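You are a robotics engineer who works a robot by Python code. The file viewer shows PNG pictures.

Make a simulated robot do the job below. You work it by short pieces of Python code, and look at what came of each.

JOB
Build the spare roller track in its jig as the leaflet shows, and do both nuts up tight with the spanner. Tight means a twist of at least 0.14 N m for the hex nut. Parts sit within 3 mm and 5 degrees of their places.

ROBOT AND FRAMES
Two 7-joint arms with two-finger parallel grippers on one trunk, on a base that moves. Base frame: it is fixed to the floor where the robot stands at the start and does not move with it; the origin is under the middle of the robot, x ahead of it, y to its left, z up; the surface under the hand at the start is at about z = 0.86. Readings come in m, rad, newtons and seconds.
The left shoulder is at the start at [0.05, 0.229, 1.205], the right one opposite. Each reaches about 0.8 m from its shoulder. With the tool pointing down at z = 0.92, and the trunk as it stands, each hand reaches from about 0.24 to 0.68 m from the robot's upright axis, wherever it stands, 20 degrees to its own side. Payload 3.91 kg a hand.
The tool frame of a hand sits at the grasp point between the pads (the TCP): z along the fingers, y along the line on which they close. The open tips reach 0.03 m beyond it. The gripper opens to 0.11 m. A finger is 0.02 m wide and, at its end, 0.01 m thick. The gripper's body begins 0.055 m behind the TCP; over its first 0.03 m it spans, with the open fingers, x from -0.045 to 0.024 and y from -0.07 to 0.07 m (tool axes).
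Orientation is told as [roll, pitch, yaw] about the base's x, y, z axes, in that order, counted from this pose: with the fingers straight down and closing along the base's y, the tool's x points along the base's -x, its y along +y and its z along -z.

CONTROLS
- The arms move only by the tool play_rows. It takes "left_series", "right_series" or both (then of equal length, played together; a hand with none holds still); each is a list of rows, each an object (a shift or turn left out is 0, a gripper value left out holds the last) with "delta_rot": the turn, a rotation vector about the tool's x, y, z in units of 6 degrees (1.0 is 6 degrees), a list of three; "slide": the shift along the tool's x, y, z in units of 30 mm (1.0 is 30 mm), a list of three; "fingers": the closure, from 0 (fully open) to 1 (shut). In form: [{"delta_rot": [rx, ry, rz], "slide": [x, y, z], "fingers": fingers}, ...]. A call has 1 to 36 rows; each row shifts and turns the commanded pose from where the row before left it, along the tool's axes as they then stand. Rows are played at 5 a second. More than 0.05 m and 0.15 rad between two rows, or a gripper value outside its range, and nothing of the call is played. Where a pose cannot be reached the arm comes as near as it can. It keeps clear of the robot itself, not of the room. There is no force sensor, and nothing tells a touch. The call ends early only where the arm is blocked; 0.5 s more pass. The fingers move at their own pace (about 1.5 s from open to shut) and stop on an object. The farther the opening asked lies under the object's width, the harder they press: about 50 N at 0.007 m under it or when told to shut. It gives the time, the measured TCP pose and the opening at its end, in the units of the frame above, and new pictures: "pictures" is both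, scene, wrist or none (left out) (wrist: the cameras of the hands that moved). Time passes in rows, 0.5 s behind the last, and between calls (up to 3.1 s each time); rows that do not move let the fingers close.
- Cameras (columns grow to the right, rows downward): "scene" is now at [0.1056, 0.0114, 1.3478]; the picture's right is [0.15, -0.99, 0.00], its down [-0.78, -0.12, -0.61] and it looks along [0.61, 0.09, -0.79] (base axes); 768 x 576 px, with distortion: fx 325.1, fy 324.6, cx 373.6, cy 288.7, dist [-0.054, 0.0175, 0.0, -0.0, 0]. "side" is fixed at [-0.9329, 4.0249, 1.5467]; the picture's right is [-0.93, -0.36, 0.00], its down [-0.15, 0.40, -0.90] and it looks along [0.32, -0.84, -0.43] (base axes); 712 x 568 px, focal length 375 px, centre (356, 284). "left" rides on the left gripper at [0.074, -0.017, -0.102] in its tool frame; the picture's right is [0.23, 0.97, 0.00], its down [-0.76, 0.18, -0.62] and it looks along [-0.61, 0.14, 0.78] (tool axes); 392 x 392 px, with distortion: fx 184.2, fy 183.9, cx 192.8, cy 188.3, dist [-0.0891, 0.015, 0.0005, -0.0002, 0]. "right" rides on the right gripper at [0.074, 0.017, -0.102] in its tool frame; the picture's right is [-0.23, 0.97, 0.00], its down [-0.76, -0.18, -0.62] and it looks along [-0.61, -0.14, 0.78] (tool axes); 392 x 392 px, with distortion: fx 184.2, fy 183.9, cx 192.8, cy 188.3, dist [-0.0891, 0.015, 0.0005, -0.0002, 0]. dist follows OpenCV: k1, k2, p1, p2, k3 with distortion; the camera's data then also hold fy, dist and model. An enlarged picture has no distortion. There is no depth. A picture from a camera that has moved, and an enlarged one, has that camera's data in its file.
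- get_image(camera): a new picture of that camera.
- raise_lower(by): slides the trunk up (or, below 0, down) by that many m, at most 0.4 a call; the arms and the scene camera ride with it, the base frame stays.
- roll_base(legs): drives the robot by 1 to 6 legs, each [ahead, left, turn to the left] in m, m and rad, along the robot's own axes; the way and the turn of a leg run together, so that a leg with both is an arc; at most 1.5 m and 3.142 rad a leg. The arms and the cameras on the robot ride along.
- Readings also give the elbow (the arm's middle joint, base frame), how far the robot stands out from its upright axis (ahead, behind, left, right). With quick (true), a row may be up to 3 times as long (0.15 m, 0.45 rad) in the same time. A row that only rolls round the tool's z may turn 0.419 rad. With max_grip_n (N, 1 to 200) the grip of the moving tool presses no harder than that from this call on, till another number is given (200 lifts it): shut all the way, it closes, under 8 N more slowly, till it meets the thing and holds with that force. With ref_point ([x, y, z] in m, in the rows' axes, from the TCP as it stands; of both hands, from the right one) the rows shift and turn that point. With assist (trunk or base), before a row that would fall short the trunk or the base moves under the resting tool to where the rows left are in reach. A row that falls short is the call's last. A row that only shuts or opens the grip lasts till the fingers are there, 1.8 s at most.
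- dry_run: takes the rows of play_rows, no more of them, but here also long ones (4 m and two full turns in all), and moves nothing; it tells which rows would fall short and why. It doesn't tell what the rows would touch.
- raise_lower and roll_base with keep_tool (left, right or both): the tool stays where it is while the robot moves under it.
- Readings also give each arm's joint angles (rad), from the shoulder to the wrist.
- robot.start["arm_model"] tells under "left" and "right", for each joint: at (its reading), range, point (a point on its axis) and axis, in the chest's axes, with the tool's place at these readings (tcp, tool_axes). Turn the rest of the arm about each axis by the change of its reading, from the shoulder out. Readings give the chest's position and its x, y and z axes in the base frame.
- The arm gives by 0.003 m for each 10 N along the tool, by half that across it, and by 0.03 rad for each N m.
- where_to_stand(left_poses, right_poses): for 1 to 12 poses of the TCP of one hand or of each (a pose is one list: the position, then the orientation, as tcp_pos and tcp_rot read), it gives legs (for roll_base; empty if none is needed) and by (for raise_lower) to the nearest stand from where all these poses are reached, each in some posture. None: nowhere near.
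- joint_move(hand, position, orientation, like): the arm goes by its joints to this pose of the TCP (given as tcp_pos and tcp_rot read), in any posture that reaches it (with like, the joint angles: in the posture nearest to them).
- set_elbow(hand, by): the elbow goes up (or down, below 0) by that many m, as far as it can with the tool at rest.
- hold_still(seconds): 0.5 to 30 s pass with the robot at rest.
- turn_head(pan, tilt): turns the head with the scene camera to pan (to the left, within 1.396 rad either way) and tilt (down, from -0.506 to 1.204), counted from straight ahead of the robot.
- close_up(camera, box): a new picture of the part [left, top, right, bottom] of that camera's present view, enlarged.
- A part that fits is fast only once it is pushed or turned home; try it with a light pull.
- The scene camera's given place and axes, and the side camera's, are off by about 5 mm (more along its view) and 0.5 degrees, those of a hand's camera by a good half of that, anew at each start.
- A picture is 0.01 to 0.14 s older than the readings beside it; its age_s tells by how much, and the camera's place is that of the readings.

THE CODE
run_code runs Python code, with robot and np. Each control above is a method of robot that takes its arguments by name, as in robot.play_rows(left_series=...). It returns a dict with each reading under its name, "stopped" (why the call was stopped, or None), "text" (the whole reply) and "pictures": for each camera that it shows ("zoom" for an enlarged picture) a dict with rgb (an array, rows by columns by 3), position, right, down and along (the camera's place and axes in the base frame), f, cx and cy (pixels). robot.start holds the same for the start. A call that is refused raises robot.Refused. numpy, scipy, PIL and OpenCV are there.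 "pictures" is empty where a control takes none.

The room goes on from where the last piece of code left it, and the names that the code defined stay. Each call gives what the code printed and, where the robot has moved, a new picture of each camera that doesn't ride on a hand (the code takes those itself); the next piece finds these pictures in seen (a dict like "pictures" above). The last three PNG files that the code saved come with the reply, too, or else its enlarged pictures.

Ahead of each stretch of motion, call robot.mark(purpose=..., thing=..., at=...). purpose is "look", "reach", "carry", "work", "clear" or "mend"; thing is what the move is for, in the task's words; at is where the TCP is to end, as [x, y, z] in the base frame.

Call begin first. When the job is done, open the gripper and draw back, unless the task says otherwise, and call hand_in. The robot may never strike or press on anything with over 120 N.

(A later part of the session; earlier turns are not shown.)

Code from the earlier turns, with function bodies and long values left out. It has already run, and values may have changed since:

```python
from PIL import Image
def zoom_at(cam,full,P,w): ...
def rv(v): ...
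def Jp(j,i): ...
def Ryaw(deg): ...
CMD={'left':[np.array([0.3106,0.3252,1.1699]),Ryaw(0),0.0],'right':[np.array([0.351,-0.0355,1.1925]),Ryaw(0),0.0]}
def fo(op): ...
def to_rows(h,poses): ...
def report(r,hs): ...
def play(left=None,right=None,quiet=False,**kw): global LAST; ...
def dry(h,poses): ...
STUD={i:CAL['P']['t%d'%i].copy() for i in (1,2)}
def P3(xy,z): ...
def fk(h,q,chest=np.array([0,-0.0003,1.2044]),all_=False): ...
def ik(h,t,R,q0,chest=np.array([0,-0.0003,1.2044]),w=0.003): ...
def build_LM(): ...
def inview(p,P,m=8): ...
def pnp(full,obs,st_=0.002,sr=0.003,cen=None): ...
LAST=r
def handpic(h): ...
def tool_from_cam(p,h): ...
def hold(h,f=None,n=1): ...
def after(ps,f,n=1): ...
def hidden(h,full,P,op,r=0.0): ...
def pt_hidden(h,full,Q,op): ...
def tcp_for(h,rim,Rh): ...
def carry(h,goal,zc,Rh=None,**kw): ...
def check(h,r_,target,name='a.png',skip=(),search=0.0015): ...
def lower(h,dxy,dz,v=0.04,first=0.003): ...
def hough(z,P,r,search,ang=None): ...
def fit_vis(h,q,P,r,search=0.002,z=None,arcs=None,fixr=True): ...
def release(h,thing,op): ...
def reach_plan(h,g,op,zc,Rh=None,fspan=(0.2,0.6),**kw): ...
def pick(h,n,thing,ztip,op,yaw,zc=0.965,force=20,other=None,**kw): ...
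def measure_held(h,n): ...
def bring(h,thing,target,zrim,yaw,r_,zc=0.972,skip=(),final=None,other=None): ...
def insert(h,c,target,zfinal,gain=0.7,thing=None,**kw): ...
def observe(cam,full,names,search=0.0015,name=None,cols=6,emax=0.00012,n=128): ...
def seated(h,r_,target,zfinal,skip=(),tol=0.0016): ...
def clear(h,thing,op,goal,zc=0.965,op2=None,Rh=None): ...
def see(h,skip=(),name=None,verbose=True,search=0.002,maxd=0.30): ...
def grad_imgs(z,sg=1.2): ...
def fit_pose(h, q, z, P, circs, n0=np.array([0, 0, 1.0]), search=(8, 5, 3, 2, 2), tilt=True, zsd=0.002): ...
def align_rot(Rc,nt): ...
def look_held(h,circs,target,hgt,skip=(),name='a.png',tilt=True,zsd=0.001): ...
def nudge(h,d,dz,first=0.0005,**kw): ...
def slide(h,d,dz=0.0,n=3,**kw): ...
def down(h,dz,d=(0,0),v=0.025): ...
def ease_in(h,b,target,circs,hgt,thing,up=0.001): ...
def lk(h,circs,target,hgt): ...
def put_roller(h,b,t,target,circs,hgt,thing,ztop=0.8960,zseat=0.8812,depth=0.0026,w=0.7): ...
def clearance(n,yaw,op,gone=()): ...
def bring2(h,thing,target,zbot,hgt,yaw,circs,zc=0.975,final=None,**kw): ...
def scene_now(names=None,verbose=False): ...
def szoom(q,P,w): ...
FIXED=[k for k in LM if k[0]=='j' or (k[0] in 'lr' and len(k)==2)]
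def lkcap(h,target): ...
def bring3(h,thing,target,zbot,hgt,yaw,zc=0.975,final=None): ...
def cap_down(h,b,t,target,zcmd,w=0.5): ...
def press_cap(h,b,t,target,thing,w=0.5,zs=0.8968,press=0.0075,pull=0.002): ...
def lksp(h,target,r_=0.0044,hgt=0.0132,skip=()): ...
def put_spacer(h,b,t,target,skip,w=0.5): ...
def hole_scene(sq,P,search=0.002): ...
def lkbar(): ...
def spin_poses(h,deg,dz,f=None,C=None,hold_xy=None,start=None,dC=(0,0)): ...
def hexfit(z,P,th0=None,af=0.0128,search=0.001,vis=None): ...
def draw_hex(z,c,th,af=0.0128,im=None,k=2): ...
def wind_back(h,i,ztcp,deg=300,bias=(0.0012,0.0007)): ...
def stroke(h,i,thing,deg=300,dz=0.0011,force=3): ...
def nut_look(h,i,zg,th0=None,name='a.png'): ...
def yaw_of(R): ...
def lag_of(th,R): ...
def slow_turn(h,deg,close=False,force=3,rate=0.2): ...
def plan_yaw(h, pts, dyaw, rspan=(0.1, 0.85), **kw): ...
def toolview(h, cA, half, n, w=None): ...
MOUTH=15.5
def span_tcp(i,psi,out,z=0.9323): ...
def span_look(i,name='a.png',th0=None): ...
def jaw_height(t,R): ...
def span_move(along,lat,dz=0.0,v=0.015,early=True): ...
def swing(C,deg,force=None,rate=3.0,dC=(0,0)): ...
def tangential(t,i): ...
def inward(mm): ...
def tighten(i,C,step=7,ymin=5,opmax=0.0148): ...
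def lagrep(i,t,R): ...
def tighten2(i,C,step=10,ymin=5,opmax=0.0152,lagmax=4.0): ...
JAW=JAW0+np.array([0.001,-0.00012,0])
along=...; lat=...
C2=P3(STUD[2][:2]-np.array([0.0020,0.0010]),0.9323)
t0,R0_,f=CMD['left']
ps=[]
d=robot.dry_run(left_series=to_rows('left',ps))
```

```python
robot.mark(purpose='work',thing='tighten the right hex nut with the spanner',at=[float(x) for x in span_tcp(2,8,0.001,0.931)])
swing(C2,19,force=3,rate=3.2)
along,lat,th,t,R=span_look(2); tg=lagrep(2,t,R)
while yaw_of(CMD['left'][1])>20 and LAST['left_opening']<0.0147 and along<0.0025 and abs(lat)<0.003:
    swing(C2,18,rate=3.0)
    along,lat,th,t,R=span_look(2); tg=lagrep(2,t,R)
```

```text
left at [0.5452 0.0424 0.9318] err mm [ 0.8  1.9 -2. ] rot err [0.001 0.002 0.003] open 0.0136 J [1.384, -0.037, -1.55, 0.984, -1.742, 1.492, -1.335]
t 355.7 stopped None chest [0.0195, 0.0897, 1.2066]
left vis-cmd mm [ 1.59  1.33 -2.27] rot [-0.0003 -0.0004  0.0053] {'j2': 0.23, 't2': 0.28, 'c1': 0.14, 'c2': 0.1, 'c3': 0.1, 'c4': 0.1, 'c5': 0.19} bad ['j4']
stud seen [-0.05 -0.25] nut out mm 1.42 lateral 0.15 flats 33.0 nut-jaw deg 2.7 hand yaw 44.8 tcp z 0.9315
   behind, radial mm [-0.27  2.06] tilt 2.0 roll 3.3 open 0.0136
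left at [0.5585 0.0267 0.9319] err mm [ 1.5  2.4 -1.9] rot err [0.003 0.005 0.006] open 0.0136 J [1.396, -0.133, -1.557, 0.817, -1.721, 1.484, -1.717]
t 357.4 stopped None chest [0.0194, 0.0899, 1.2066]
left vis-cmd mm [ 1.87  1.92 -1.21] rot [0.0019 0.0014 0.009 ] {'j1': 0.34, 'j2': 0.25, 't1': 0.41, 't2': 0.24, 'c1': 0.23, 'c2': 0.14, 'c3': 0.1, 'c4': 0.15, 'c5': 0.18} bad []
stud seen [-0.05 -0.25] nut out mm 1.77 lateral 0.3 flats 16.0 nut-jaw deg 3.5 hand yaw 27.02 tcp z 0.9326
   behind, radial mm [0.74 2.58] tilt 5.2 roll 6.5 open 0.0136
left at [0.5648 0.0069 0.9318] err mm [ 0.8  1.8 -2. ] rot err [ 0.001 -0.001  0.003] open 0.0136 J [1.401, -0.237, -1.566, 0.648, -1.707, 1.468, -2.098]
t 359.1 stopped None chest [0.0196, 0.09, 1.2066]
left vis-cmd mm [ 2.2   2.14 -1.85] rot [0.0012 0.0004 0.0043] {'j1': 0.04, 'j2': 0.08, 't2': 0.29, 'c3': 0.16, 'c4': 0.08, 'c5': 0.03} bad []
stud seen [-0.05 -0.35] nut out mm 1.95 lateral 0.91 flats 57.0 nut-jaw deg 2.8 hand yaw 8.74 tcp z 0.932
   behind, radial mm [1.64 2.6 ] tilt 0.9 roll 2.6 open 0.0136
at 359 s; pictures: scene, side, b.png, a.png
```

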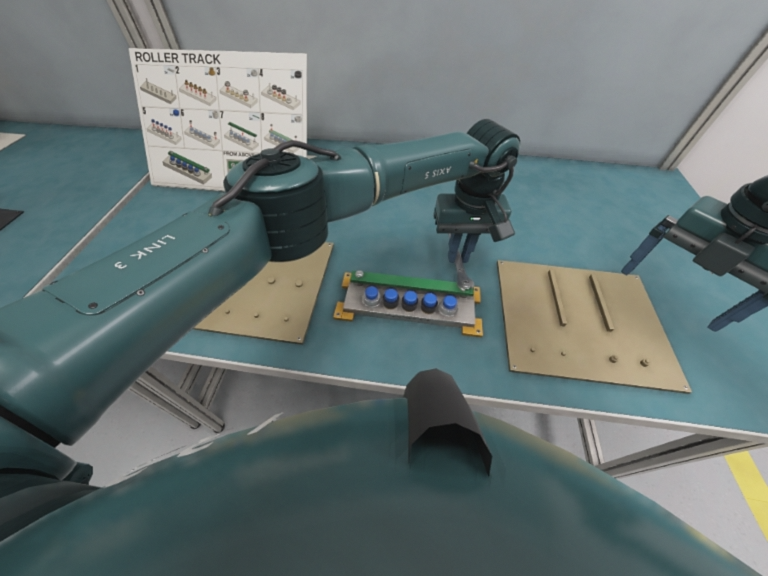

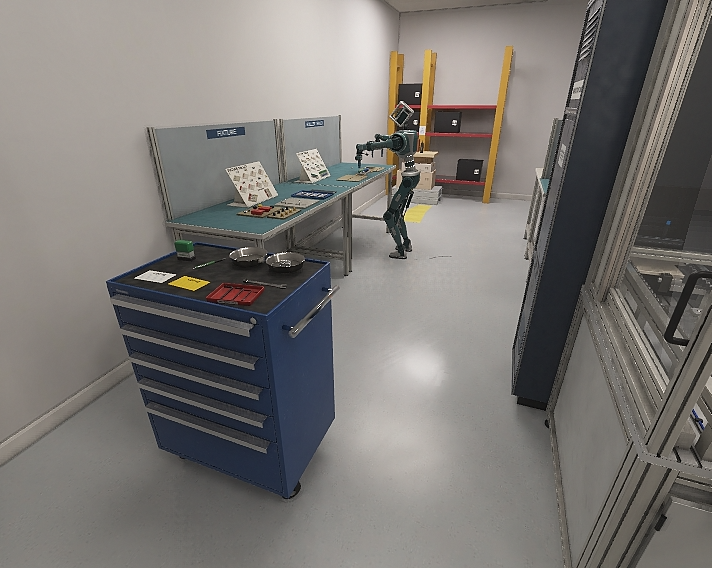

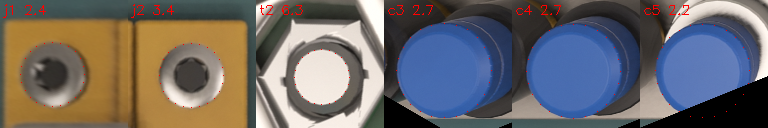

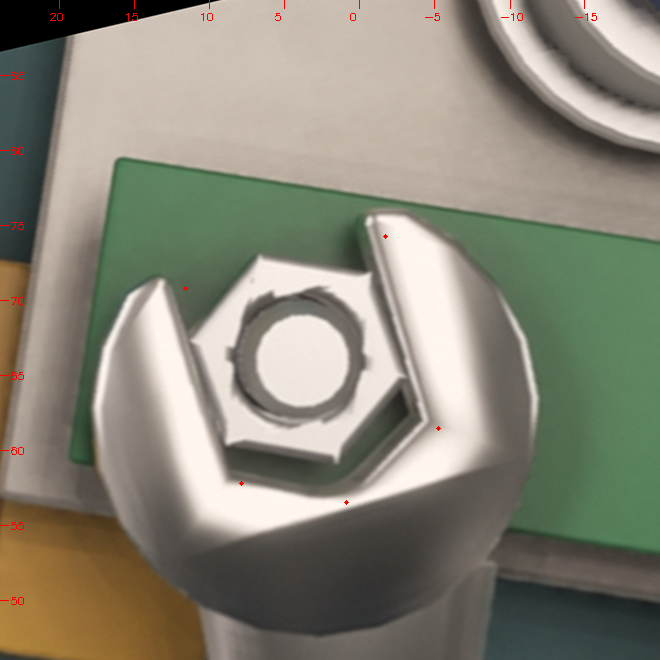

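```python
def cmd_pose(C,psi,out,z):
    mu=np.radians(psi+180+MOUTH); return P3(C,z)-Ryaw(psi)@JAW-out*np.array([np.cos(mu),np.sin(mu),0])
def rebite(i,C,flats,z=0.9338,oarc=0.018,oend=0.0155,Cend=None):
    t0,R0_,f=CMD['left']; psi0=yaw_of(R0_); Cend=C if Cend is None else Cend
    pa=psi0+((flats+30-180-MOUTH-psi0+30)%60-30); pb=pa+60
    ps=[]
    for k in (0.5,1.0):
        Rk=rv([0,0,np.radians(pa-psi0)*k]); ps.append((C+Rk@(t0-C),Rk@R0_,f))
    ta=ps[-1][0]; mu=np.radians(pa+180+MOUTH); u=np.array([np.cos(mu),np.sin(mu),0])
    o0=(cmd_pose(C,pa,0,ta[2])-ta)@u; e0=ta-cmd_pose(C,pa,o0,z)
    for k in (0.2,0.5,0.8,0.97):
        ps.append((cmd_pose(C,pa,o0+(oarc-o0)*k,z)+e0,Ryaw(pa),f))
    n=10; vv=np.minimum(1,np.minimum((np.arange(n)+0.7)/2.2,(n-np.arange(n)-0.3)/2.2))
    for s in np.cumsum(vv)/vv.sum():
        psi=pa+60*s; o=oarc+(oend-oarc)*max(0,(s-0.75)/0.25)
        ps.append((cmd_pose(C+(Cend-C)*s,psi,o,z)+e0*(1-s),Ryaw(psi),f))
    print('aligned',round(pa,1),'next',round(pb,1),'o0',round(o0*1000,2),(e0*1000).round(2))
    return ps
ps=rebite(2,C2,57.0)
d=robot.dry_run(left_series=to_rows('left',ps)); print(d['text'][:300])
if 'every row' in d['text']:
    robot.mark(purpose='work',thing='take a fresh bite on the right hex nut with the spanner',at=[float(x) for x in ps[-1][0]])
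    play(left=ps,max_grip_n=20)
    along,lat,th,t,R=span_look(2)
```

```text
aligned 11.5 next 71.5 o0 1.17 [ 0.05 -0.09  0.  ]
every row is in reach
left at [0.5204 0.0717 0.9318] err mm [ 2.1  1.8 -2. ] rot err [-0.004  0.    -0.001] open 0.0136 J [1.375, 0.115, -1.553, 1.243, -1.754, 1.499, -0.763]
t 362.7 stopped None chest [0.0196, 0.0899, 1.2066]
left vis-cmd mm [ 2.33  2.23 -2.46] rot [-0.0037 -0.0022  0.0016] {'t2': 0.1, 'c2': 0.07, 'c3': 0.06, 'c4': 0.1, 'c5': 0.06} bad []
stud seen [ 0.1  -0.05] nut out mm 16.68 lateral -0.35 flats 59.0 nut-jaw deg 1.9 hand yaw 71.59 tcp z 0.9313
at 363 s; pictures: scene, side, b.png, a.png
```

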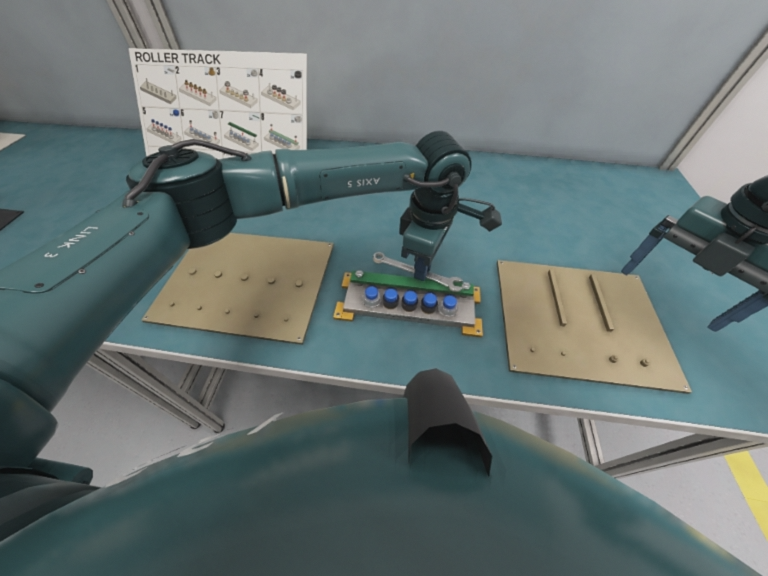

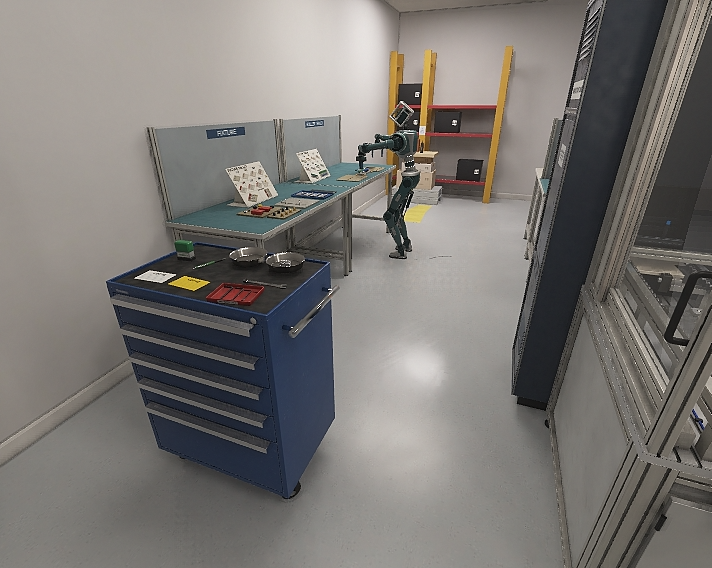

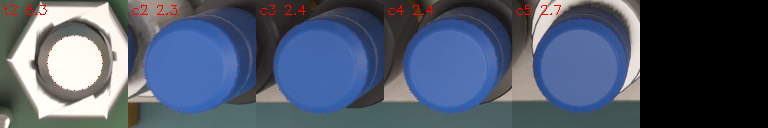

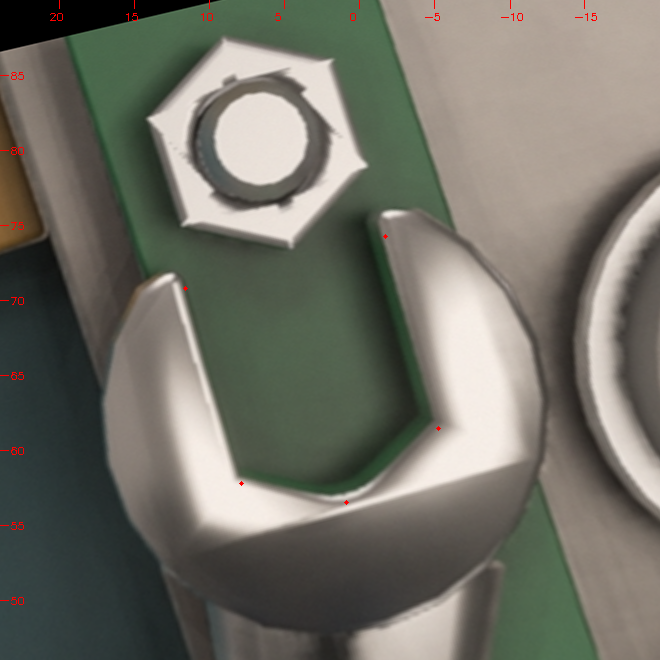

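```python
JAW=JAW+np.array([0.00045,-0.00017,0])
along,lat,th,t,R=span_look(2)
def approach(along_move,lat,dyaw=0.0,dz=0.0,n=3):
    t0,R0_,f=CMD['left']; psi=yaw_of(R0_); mu=np.radians(psi+180+MOUTH); u=np.array([np.cos(mu),np.sin(mu),0]); w=np.array([-u[1],u[0],0])
    j0=t0+R0_@JAW; ps=[]
    for k in range(1,n+1):
        a=min(1,k/max(1,n-1)); Q=Ryaw(psi+dyaw*a); j=j0+u*along_move*k/n+(w*lat+[0,0,dz])*a
        ps.append((j-Q@JAW,Q,f))
    return play(left=ps)
robot.mark(purpose='work',thing='slide the spanner onto the right hex nut',at=[float(x) for x in span_tcp(2,72.5,0.001,0.931)])
approach(along-0.0128,lat*0.6,dyaw=1.0,n=2)
along,lat,th,t,R=span_look(2)
```

```text
left vis-cmd mm [ 2.33  2.23 -2.46] rot [-0.0037 -0.0022  0.0015] {'t2': 0.1, 'c2': 0.07, 'c3': 0.06, 'c4': 0.1, 'c5': 0.06} bad []
stud seen [ 0.1  -0.05] nut out mm 16.2 lateral -0.39 flats 59.0 nut-jaw deg 1.9 hand yaw 71.59 tcp z 0.9313
left at [0.5191 0.0706 0.9336] err mm [ 2.3  3.8 -0.2] rot err [-0.001 -0.002 -0.   ] open 0.0136 J [1.375, 0.11, -1.553, 1.244, -1.754, 1.504, -0.738]
t 363.4 stopped None chest [0.0195, 0.0901, 1.2066]
left vis-cmd mm [ 1.99  3.   -1.58] rot [-0.0007 -0.001   0.0011] {'t2': 0.1, 'c2': 0.1, 'c3': 0.13, 'c4': 0.06, 'c5': 0.05} bad []
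stud seen [ 0.  -0.1] nut out mm 13.69 lateral -0.04 flats 59.0 nut-jaw deg 0.9 hand yaw 72.57 tcp z 0.9322
at 363 s; pictures: scene, side, b.png, a.png
```

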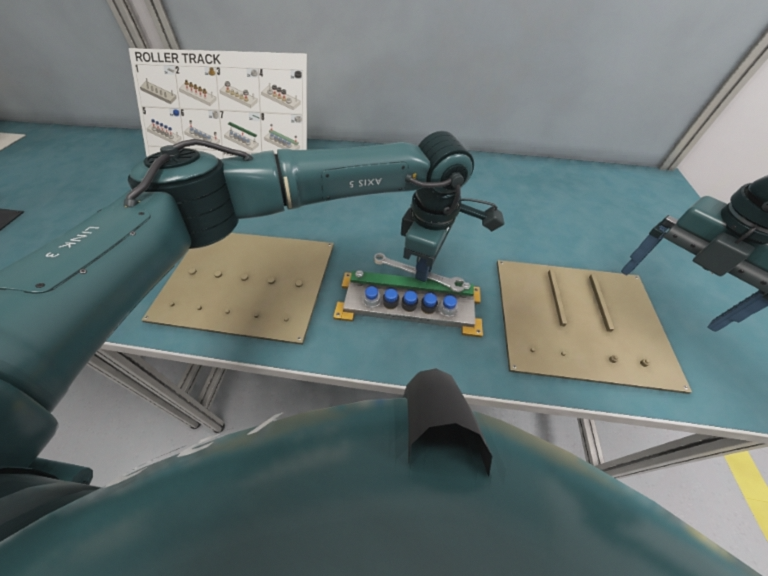

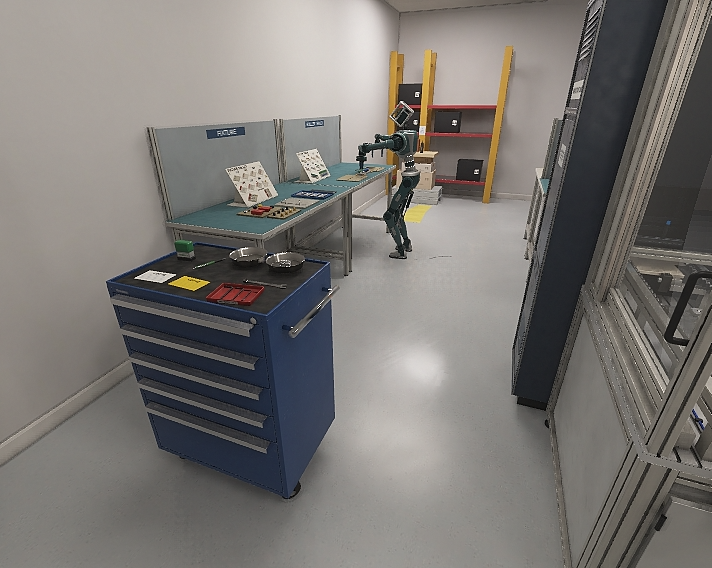

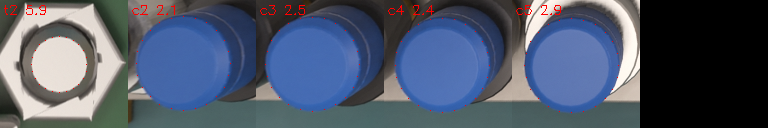

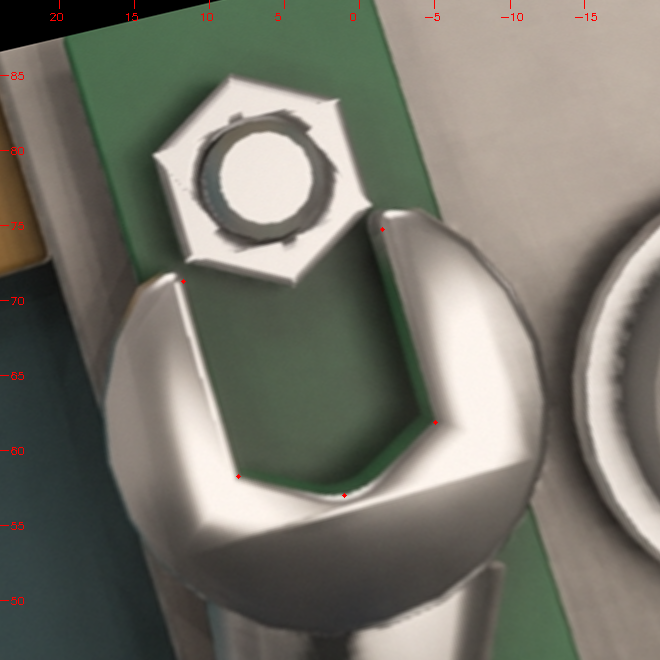

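```python
span_move(0.0118,0.0,0.0,v=0.016,early=False)
along,lat,th,t,R=span_look(2); lagrep(2,t,R)
if along<0.003 and abs(lat)<0.0007:
    e=(t-CMD['left'][0])[:2]; C2=P3(STUD[2][:2]+[0,-0.0002]-e,0.9323); print('C2',C2,e*1000)
    robot.mark(purpose='work',thing='tighten the right hex nut with the spanner',at=[float(x) for x in span_tcp(2,10,0.001,0.931)])
    dd=inward(max(0,along-0.001))
    swing(C2,17,force=3,rate=2.9,dC=dd); C2[:2]+=dd
    along,lat,th,t,R=span_look(2); tg=lagrep(2,t,R)
    while yaw_of(CMD['left'][1])>20 and LAST['left_opening']<0.0147 and along<0.0028 and abs(lat)<0.0035:
        swing(C2,15.5,rate=2.6)
        along,lat,th,t,R=span_look(2); tg=lagrep(2,t,R)
```

```text
left at [0.5182 0.0581 0.9333] err mm [ 1.8  3.1 -0.5] rot err [-0.003 -0.001 -0.   ] open 0.0136 J [1.375, 0.075, -1.553, 1.21, -1.754, 1.501, -0.737]
t 364.6 stopped None chest [0.0195, 0.0898, 1.2066]
left vis-cmd mm [ 2.19  2.43 -1.64] rot [-0.0038 -0.0024  0.0011] {'j2': 0.16, 'j3': 0.08, 't2': 0.27, 'c3': 0.12, 'c4': 0.08, 'c5': 0.12} bad []
stud seen [ 0.05 -0.3 ] nut out mm 1.44 lateral -0.23 flats 0.0 nut-jaw deg 1.9 hand yaw 72.56 tcp z 0.9322
   behind, radial mm [-1.49  2.91] tilt -1.9 roll -0.4 open 0.0136
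C2 [ 0.49941452 -0.00909467  0.9323    ] [2.18909177 2.42683855]
left at [0.5352 0.0508 0.9318] err mm [ 0.8  4.  -2. ] rot err [0.002 0.003 0.   ] open 0.0139 J [1.389, 0.01, -1.564, 1.073, -1.731, 1.492, -1.105]
t 366.3 stopped None chest [0.0194, 0.0902, 1.2066]
left vis-cmd mm [ 1.84  3.06 -1.87] rot [0.0018 0.0019 0.0001] {'j2': 0.2, 'j4': 0.38, 't2': 0.31, 'c2': 0.31, 'c3': 0.19, 'c4': 0.11, 'c5': 0.13} bad []
stud seen [ 0.  -0.3] nut out mm 1.64 lateral 0.36 flats 44.0 nut-jaw deg 3.0 hand yaw 55.5 tcp z 0.9319
   behind, radial mm [0.03 3.57] tilt 4.0 roll 0.3 open 0.0139
left at [0.55   0.0382 0.9326] err mm [ 1.8  2.8 -1.2] rot err [ 0.003 -0.    -0.001] open 0.0139 J [1.398, -0.061, -1.571, 0.939, -1.717, 1.48, -1.436]
t 367.8 stopped None chest [0.0192, 0.0899, 1.2066]
left vis-cmd mm [ 2.02  3.11 -1.73] rot [0.001  0.0001 0.0013] {'j2': 0.24, 't2': 0.25, 'c1': 0.17, 'c2': 0.12, 'c3': 0.07, 'c4': 0.12, 'c5': 0.17} bad ['j4']
stud seen [ 0.   -0.25] nut out mm 1.6 lateral 0.1 flats 28.0 nut-jaw deg 2.4 hand yaw 40.07 tcp z 0.9321
   behind, radial mm [0.91 3.6 ] tilt 1.9 roll -1.1 open 0.0139
left at [0.5601 0.026  0.9313] err mm [ 1.7  5.2 -2.5] rot err [0.002 0.007 0.005] open 0.0139 J [1.403, -0.148, -1.574, 0.785, -1.7, 1.475, -1.768]
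t 369.2 stopped None chest [0.0192, 0.0899, 1.2066]
left vis-cmd mm [ 2.04  3.64 -2.04] rot [0.0023 0.0061 0.0067] {'j1': 0.31, 'j2': 0.24, 't2': 0.27, 'c1': 0.29, 'c2': 0.19, 'c3': 0.08, 'c4': 0.08, 'c5': 0.13} bad ['t1']
stud seen [-0.05 -0.25] nut out mm 1.72 lateral 0.27 flats 14.0 nut-jaw deg 3.6 hand yaw 24.88 tcp z 0.9318
   behind, radial mm [2.27 3.5 ] tilt 5.3 roll 5.4 open 0.0139
left at [0.5663 0.0076 0.9308] err mm [ 1.9  3.7 -3. ] rot err [0.007 0.001 0.004] open 0.0138 J [1.407, -0.25, -1.581, 0.621, -1.689, 1.466, -2.103]
t 371.0 stopped None chest [0.0191, 0.0902, 1.2066]
left vis-cmd mm [ 2.5   3.45 -2.03] rot [0.0064 0.003  0.0039] {'j1': 0.12, 'j2': 0.12, 't2': 0.26, 'c3': 0.17, 'c4': 0.07, 'c5': 0.05} bad []
stud seen [-0.05 -0.3 ] nut out mm 2.0 lateral 0.27 flats 59.0 nut-jaw deg 4.3 hand yaw 9.22 tcp z 0.9318
   behind, radial mm [2.86 3.16] tilt 7.0 roll 3.9 open 0.0138
at 371 s; pictures: scene, side, b.png, a.png
```

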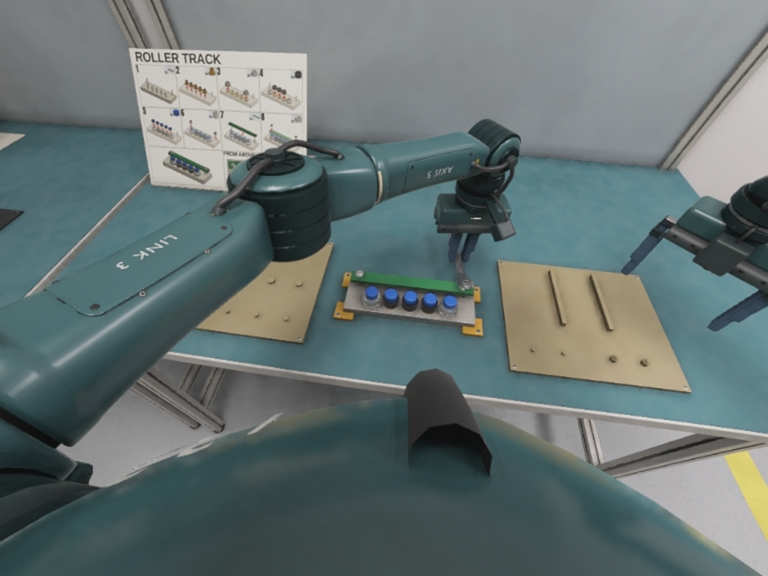

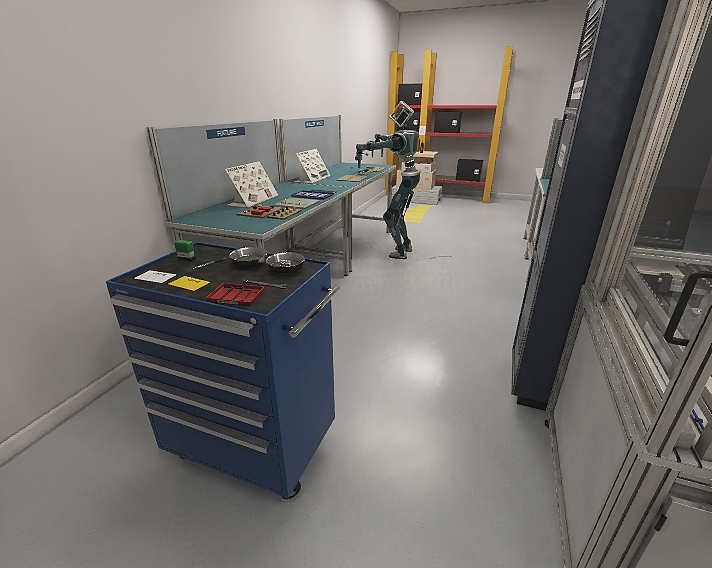

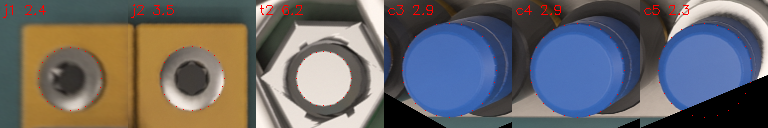

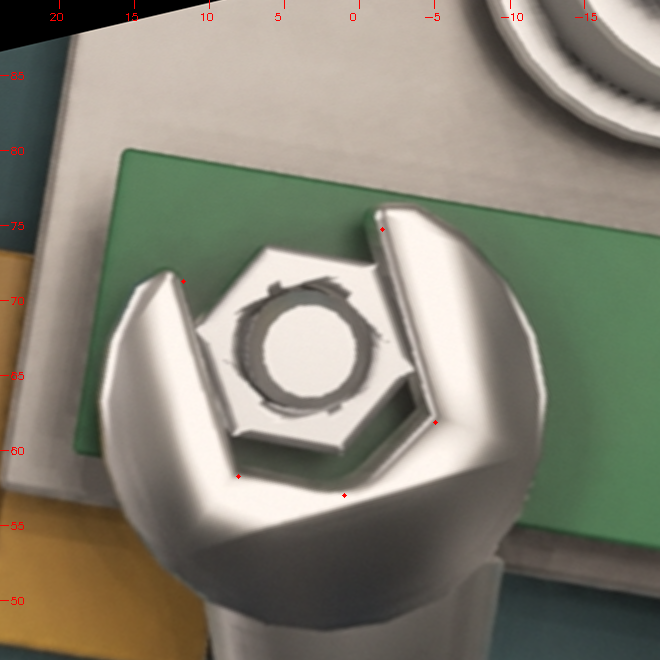

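```python
swing(C2,6,force=1.5,rate=2.0)
along,lat,th,t,R=span_look(2); tg=lagrep(2,t,R)
```

```text
left at [5.679e-01 9.000e-04 9.321e-01] err mm [ 2.5  3.9 -1.7] rot err [ 0.006 -0.001  0.005] open 0.0138 J [1.407, -0.286, -1.583, 0.564, -1.688, 1.461, -2.227]
t 372.2 stopped None chest [0.0191, 0.0903, 1.2066]
left vis-cmd mm [ 2.86  3.63 -2.04] rot [ 0.0053 -0.0017  0.0066] {'j1': 0.05, 'j2': 0.14, 't2': 0.27, 'c3': 0.18, 'c4': 0.08} bad []
stud seen [ 0.   -0.35] nut out mm 2.35 lateral 0.2 flats 52.0 nut-jaw deg 3.1 hand yaw 3.38 tcp z 0.9318
   behind, radial mm [3.3  3.22] tilt 5.9 roll 4.6 open 0.0138
at 372 s; pictures: scene, side, b.png, a.png
```

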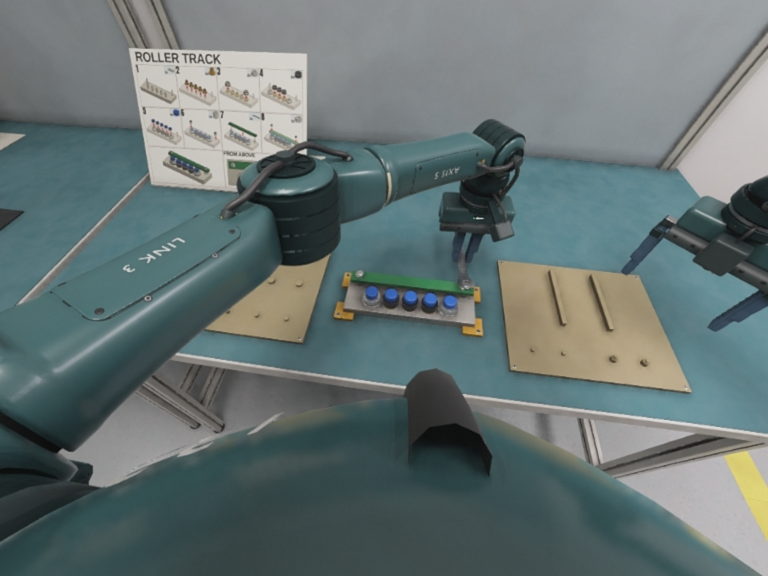

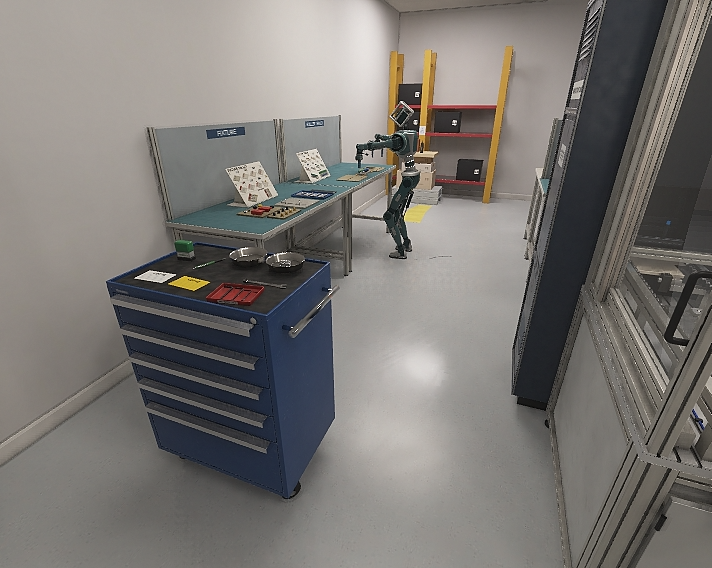

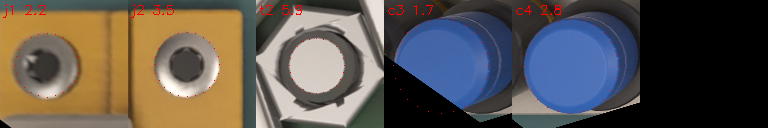

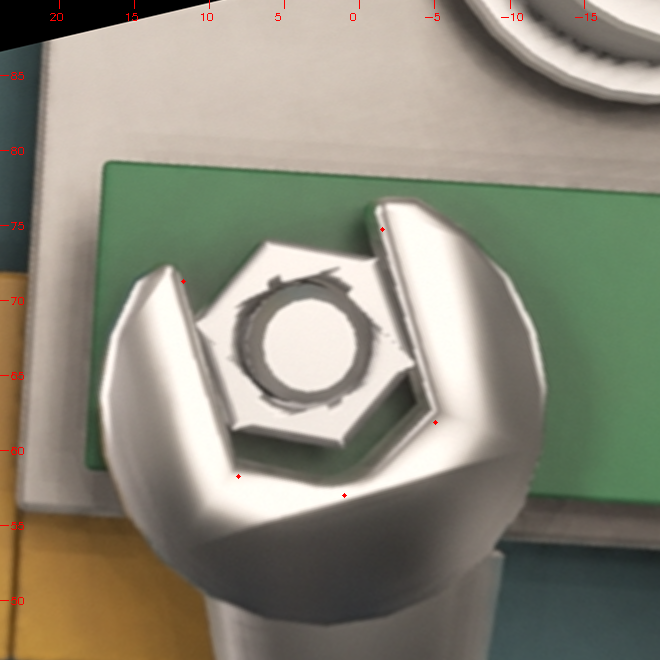

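```python
q,t,R=see('left',name='b.png')
try:
    z=zoom_at('left',q,P3(STUD[1],0.903),40); Image.fromarray(z['rgb']).save('a.png'); print(z['position'],z['f'],z['rgb'].shape)
except Exception as e: print(e)
sq=scene_now(FIXED)
z1=szoom(sq,P3(STUD[1],0.903),40); z2=szoom(sq,P3(STUD[2],0.903),40)
Image.fromarray(np.hstack([z1['rgb'],z2['rgb']])).save('c.png')
```

```text
left vis-cmd mm [ 2.86  3.63 -2.04] rot [ 0.0053 -0.0017  0.0066] {'j1': 0.05, 'j2': 0.14, 't2': 0.27, 'c3': 0.19, 'c4': 0.08} bad []
[ 0.4953 -0.0206  1.0337] 1391.3 (392, 392, 3)
at 372 s; pictures: b.png, a.png, c.png
```

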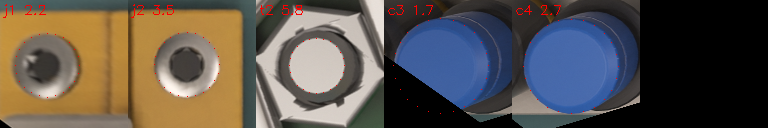

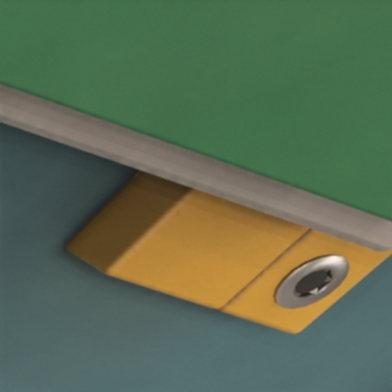

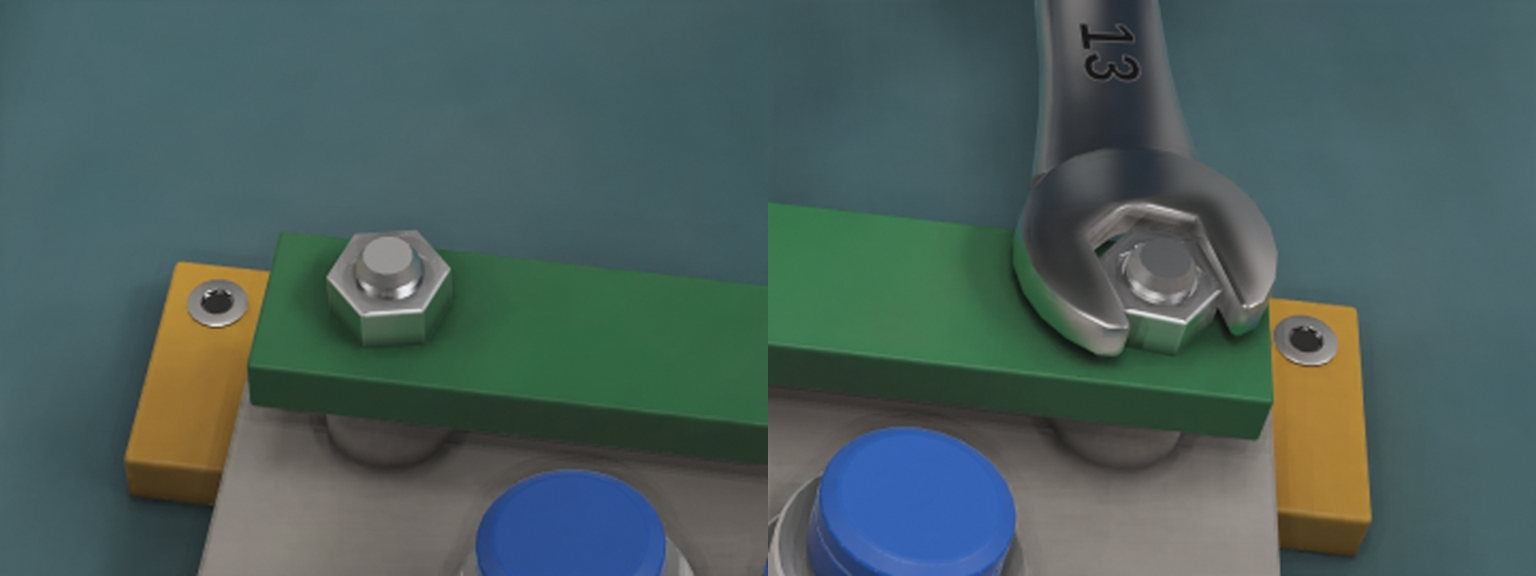

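```python
JAW=JAW+np.array([0.0007,0.0,0])
ps=rebite(2,C2,53.0,oarc=0.017,oend=0.0145)
d=robot.dry_run(left_series=to_rows('left',ps)); print(d['text'][:400])
if 'every row' in d['text']:
    robot.mark(purpose='work',thing='take a fresh bite on the right hex nut with the spanner',at=[float(x) for x in ps[-1][0]])
    play(left=ps,max_grip_n=20)
    along,lat,th,t,R=span_look(2)
```

```text
aligned 7.5 next 67.5 o0 0.78 [-0.02  0.04  0.  ]
every row is in reach
left at [0.5255 0.07   0.9322] err mm [ 1.9  3.5 -1.6] rot err [-0.004 -0.003 -0.002] open 0.0135 J [1.375, 0.101, -1.55, 1.21, -1.754, 1.499, -0.852]
t 375.8 stopped None chest [0.0195, 0.0898, 1.2062]
left vis-cmd mm [ 1.96  3.39 -2.51] rot [-0.0036 -0.0015 -0.0001] {'t2': 0.07, 'c2': 0.15, 'c3': 0.06, 'c4': 0.09, 'c5': 0.1} bad []
stud seen [ 0.   -0.05] nut out mm 14.76 lateral 0.25 flats 52.0 nut-jaw deg -1.0 hand yaw 67.49 tcp z 0.9313
at 376 s; pictures: scene, side, b.png, a.png
```

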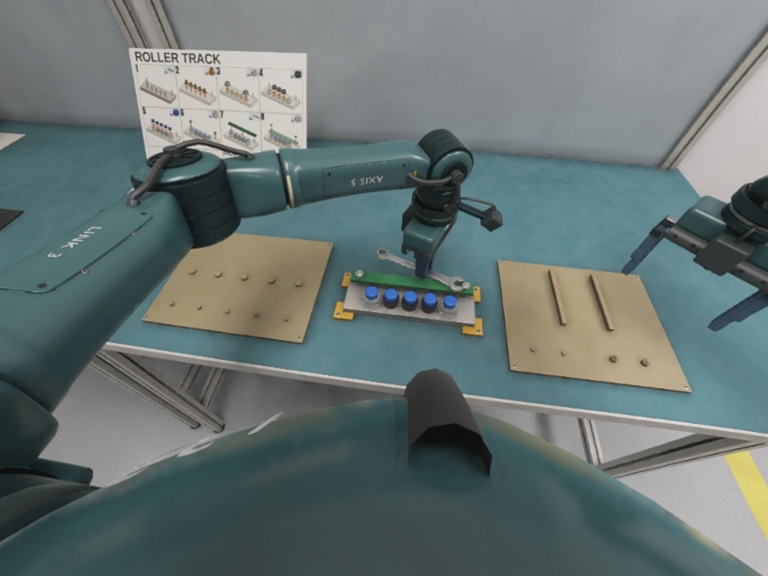

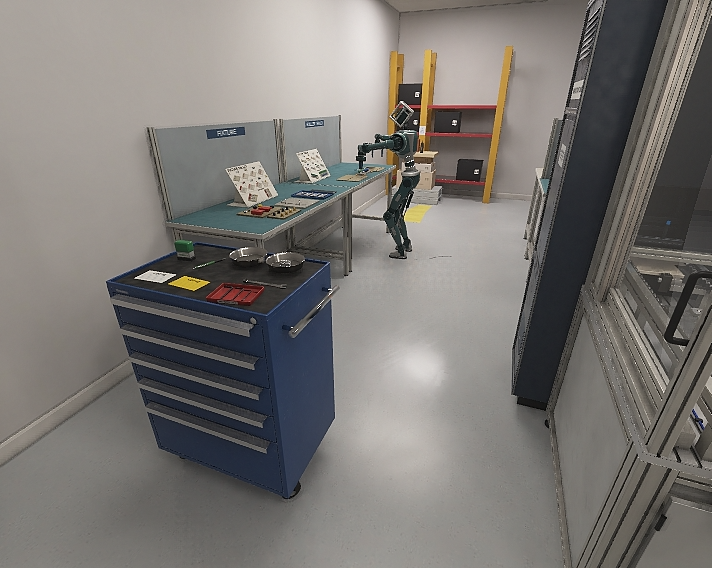

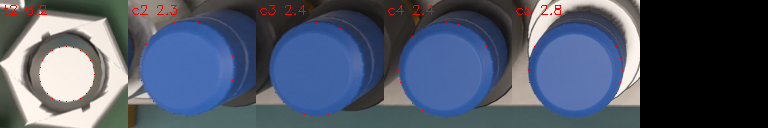

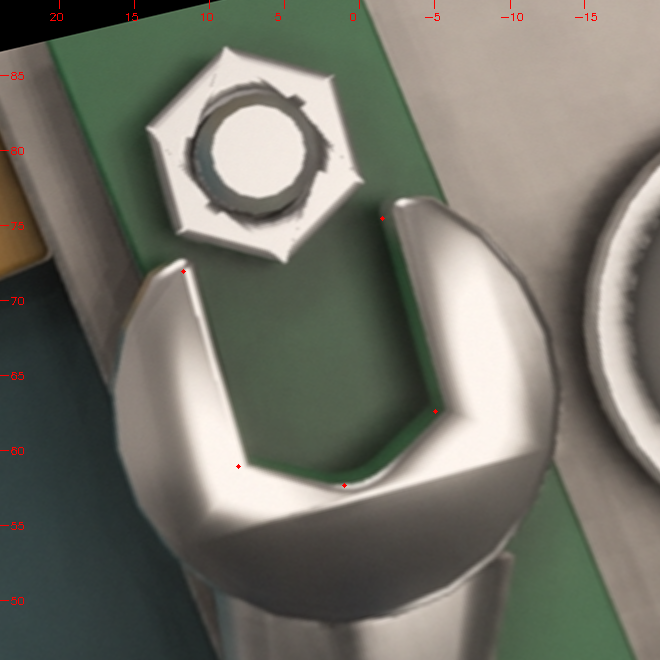

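```python
JAW=JAW+np.array([0.0,0.0007,0])
along,lat,th,t,R=span_look(2)
robot.mark(purpose='work',thing='slide the spanner onto the right hex nut',at=[float(x) for x in span_tcp(2,67.5,0.001,0.931)])
approach(0.002,lat*0.85,dyaw=0.0,n=2)
along,lat,th,t,R=span_look(2)
if abs(lat)<0.0004:
    span_move(along-0.0012,lat*0.7,0.0,v=0.016)
    along,lat,th,t,R=span_look(2); lagrep(2,t,R)
```

```text
left vis-cmd mm [ 1.96  3.39 -2.51] rot [-0.0036 -0.0015 -0.0001] {'t2': 0.07, 'c2': 0.15, 'c3': 0.06, 'c4': 0.09, 'c5': 0.09} bad []
stud seen [-0.05 -0.05] nut out mm 14.95 lateral 0.87 flats 52.0 nut-jaw deg -1.0 hand yaw 67.5 tcp z 0.9313
left at [0.5266 0.0687 0.9307] err mm [ 2.5  4.3 -3.1] rot err [-0.003 -0.003 -0.003] open 0.0135 J [1.375, 0.096, -1.552, 1.203, -1.754, 1.499, -0.853]
t 376.4 stopped None chest [0.0196, 0.0898, 1.2062]
left vis-cmd mm [ 1.9   4.37 -2.93] rot [-0.0022 -0.0021 -0.0014] {'t2': 0.06, 'c2': 0.14, 'c3': 0.05, 'c4': 0.06, 'c5': 0.03} bad []
stud seen [-0.05 -0.05] nut out mm 13.97 lateral 0.39 flats 52.0 nut-jaw deg -0.9 hand yaw 67.42 tcp z 0.9309
left at [0.5254 0.056  0.933 ] err mm [ 2.5  4.3 -0.8] rot err [-0.001  0.002 -0.004] open 0.0135 J [1.379, 0.047, -1.55, 1.152, -1.749, 1.504, -0.859]
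t 377.7 stopped None chest [0.0191, 0.0902, 1.2062]
left vis-cmd mm [ 2.94  2.97 -1.23] rot [-0.0025  0.0025 -0.0023] {'j2': 0.33, 't2': 0.29, 'c2': 0.13, 'c3': 0.12, 'c4': 0.08, 'c5': 0.08} bad []
stud seen [ 0.2  -0.25] nut out mm 0.1 lateral -0.65 flats 53.0 nut-jaw deg 0.1 hand yaw 67.37 tcp z 0.9326
   behind, radial mm [-1.64  3.84] tilt 1.0 roll -4.1 open 0.0135
at 378 s; pictures: scene, side, b.png, a.png
```

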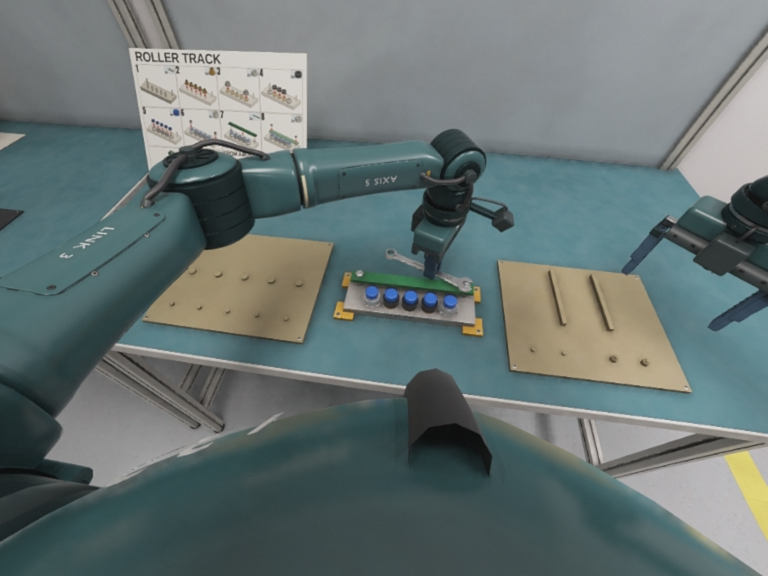

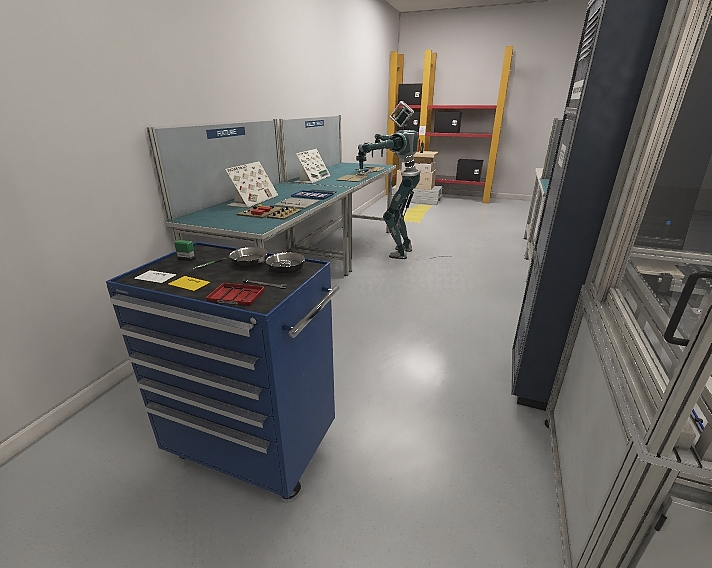

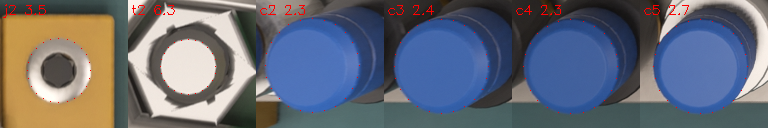

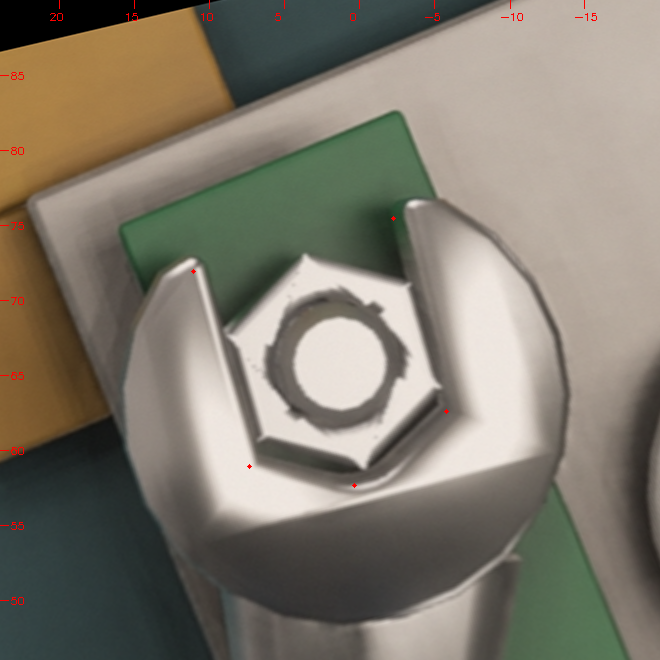

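```python
C2=P3(STUD[2][:2]+[0,-0.0002]-np.array([0.0023,0.0032]),0.9323)
robot.mark(purpose='work',thing='tighten the right hex nut with the spanner',at=[float(x) for x in span_tcp(2,10,0.001,0.931)])
swing(C2,10,force=1.5,rate=2.5)
along,lat,th,t,R=span_look(2); tg=lagrep(2,t,R)
while yaw_of(CMD['left'][1])>12 and LAST['left_opening']<0.0148 and along<0.0028 and abs(lat)<0.0035:
    swing(C2,8,rate=2.7)
    along,lat,th,t,R=span_look(2); tg=lagrep(2,t,R)
```

```text
left at [0.5344 0.0506 0.9323] err mm [ 1.2  3.9 -1.5] rot err [0.002 0.007 0.004] open 0.0137 J [1.384, 0.012, -1.555, 1.077, -1.733, 1.499, -1.065]
t 378.9 stopped None chest [0.0197, 0.09, 1.2056]
left vis-cmd mm [ 1.28  3.52 -1.29] rot [0.0009 0.0064 0.0044] {'j2': 0.38, 'j4': 0.27, 't2': 0.3, 'c2': 0.34, 'c3': 0.19, 'c4': 0.09, 'c5': 0.07} bad []
stud seen [ 0.1  -0.25] nut out mm 0.19 lateral 0.67 flats 47.0 nut-jaw deg 3.7 hand yaw 57.75 tcp z 0.9325
   behind, radial mm [0.66 3.69] tilt 7.1 roll 4.4 open 0.0137
left at [0.5423 0.0459 0.9321] err mm [ 1.6  4.5 -1.7] rot err [0.008 0.006 0.002] open 0.0137 J [1.391, -0.024, -1.562, 1.009, -1.728, 1.496, -1.236]
t 379.8 stopped None chest [0.0197, 0.0899, 1.2056]
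left vis-cmd mm [ 1.21  3.8  -1.16] rot [0.0039 0.0054 0.0061] {'j2': 0.2, 't2': 0.23, 'c1': 0.13, 'c2': 0.11, 'c3': 0.06, 'c4': 0.1, 'c5': 0.07} bad ['j4']
stud seen [ 0.2 -0.2] nut out mm 0.21 lateral 0.81 flats 39.0 nut-jaw deg 3.7 hand yaw 49.85 tcp z 0.9326
   behind, radial mm [1.38 3.74] tilt 9.9 roll 2.1 open 0.0137
left at [0.5487 0.0391 0.9318] err mm [ 1.2  3.9 -2. ] rot err [0.006 0.01  0.007] open 0.0138 J [1.395, -0.063, -1.564, 0.937, -1.719, 1.492, -1.405]
t 380.7 stopped None chest [0.0197, 0.0901, 1.2056]
left vis-cmd mm [ 0.89  4.36 -1.44] rot [0.0059 0.0072 0.0105] {'j2': 0.26, 't2': 0.23, 'c1': 0.08, 'c2': 0.1, 'c3': 0.04, 'c4': 0.06, 'c5': 0.11} bad ['j4']
stud seen [ 0.15 -0.25] nut out mm 0.3 lateral 1.15 flats 32.0 nut-jaw deg 4.4 hand yaw 42.1 tcp z 0.9324
   behind, radial mm [2.48 3.69] tilt 11.2 roll 6.7 open 0.0138
left at [0.5549 0.0322 0.9327] err mm [ 1.6  4.2 -1.1] rot err [0.007 0.005 0.007] open 0.0138 J [1.4, -0.106, -1.569, 0.862, -1.714, 1.487, -1.576]
t 381.7 stopped None chest [0.0197, 0.0903, 1.2056]
left vis-cmd mm [ 1.13  4.26 -1.19] rot [0.0086 0.0022 0.008 ] {'j1': 0.35, 'j2': 0.16, 't1': 0.33, 't2': 0.26, 'c1': 0.16, 'c2': 0.17, 'c3': 0.07, 'c4': 0.05, 'c5': 0.09} bad ['j4']
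stud seen [ 0.15 -0.3 ] nut out mm 0.3 lateral 1.05 flats 23.0 nut-jaw deg 3.5 hand yaw 33.96 tcp z 0.9326
   behind, radial mm [2.76 3.44] tilt 9.0 roll 7.3 open 0.0138
left at [0.5589 0.0244 0.9326] err mm [ 0.9  4.3 -1.2] rot err [0.01  0.01  0.006] open 0.0138 J [1.401, -0.152, -1.571, 0.782, -1.703, 1.484, -1.749]
t 382.7 stopped None chest [0.0197, 0.0905, 1.2056]
left vis-cmd mm [ 1.21  4.88 -1.52] rot [0.0075 0.0061 0.0083] {'j1': 0.39, 'j2': 0.15, 't1': 0.32, 't2': 0.28, 'c1': 0.14, 'c2': 0.17, 'c3': 0.1, 'c4': 0.04, 'c5': 0.14} bad []
stud seen [ 0.15 -0.3 ] nut out mm 0.38 lateral 1.49 flats 15.0 nut-jaw deg 3.5 hand yaw 25.98 tcp z 0.9323
   behind, radial mm [3.7 3.4] tilt 13.2 roll 5.9 open 0.0138
left at [0.5641 0.0175 0.9335] err mm [ 2.5  5.8 -0.3] rot err [0.012 0.006 0.006] open 0.0138 J [1.403, -0.202, -1.574, 0.698, -1.7, 1.478, -1.923]
t 383.8 stopped None chest [0.0196, 0.0905, 1.2056]
left vis-cmd mm [ 1.73  4.54 -1.41] rot [0.0102 0.0043 0.0047] {'j1': 0.13, 'j2': 0.1, 't2': 0.36, 'c3': 0.17, 'c4': 0.17, 'c5': 0.06} bad ['t1', 'c2']
stud seen [ 0.2 -0.3] nut out mm 0.38 lateral 1.22 flats 7.0 nut-jaw deg 3.7 hand yaw 17.77 tcp z 0.9324
   behind, radial mm [3.66 3.19] tilt 13.1 roll 5.6 open 0.0138
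left at [0.5649 0.0087 0.9319] err mm [ 0.9  5.9 -1.9] rot err [0.009 0.003 0.006] open 0.0142 J [1.405, -0.244, -1.578, 0.634, -1.696, 1.47, -2.086]
t 385.0 stopped None chest [0.0198, 0.0905, 1.2056]
left vis-cmd mm [ 1.73  5.4  -1.92] rot [0.006  0.0008 0.0052] {'j1': 0.11, 'j2': 0.31, 't2': 0.31, 'c3': 0.17, 'c4': 0.11, 'c5': 0.11} bad []
stud seen [ 0.1  -0.35] nut out mm 0.62 lateral 1.83 flats 59.0 nut-jaw deg 3.7 hand yaw 9.8 tcp z 0.9319
   behind, radial mm [4.88 2.89] tilt 9.1 roll 6.2 open 0.0142
at 385 s; pictures: scene, side, b.png, a.png
```

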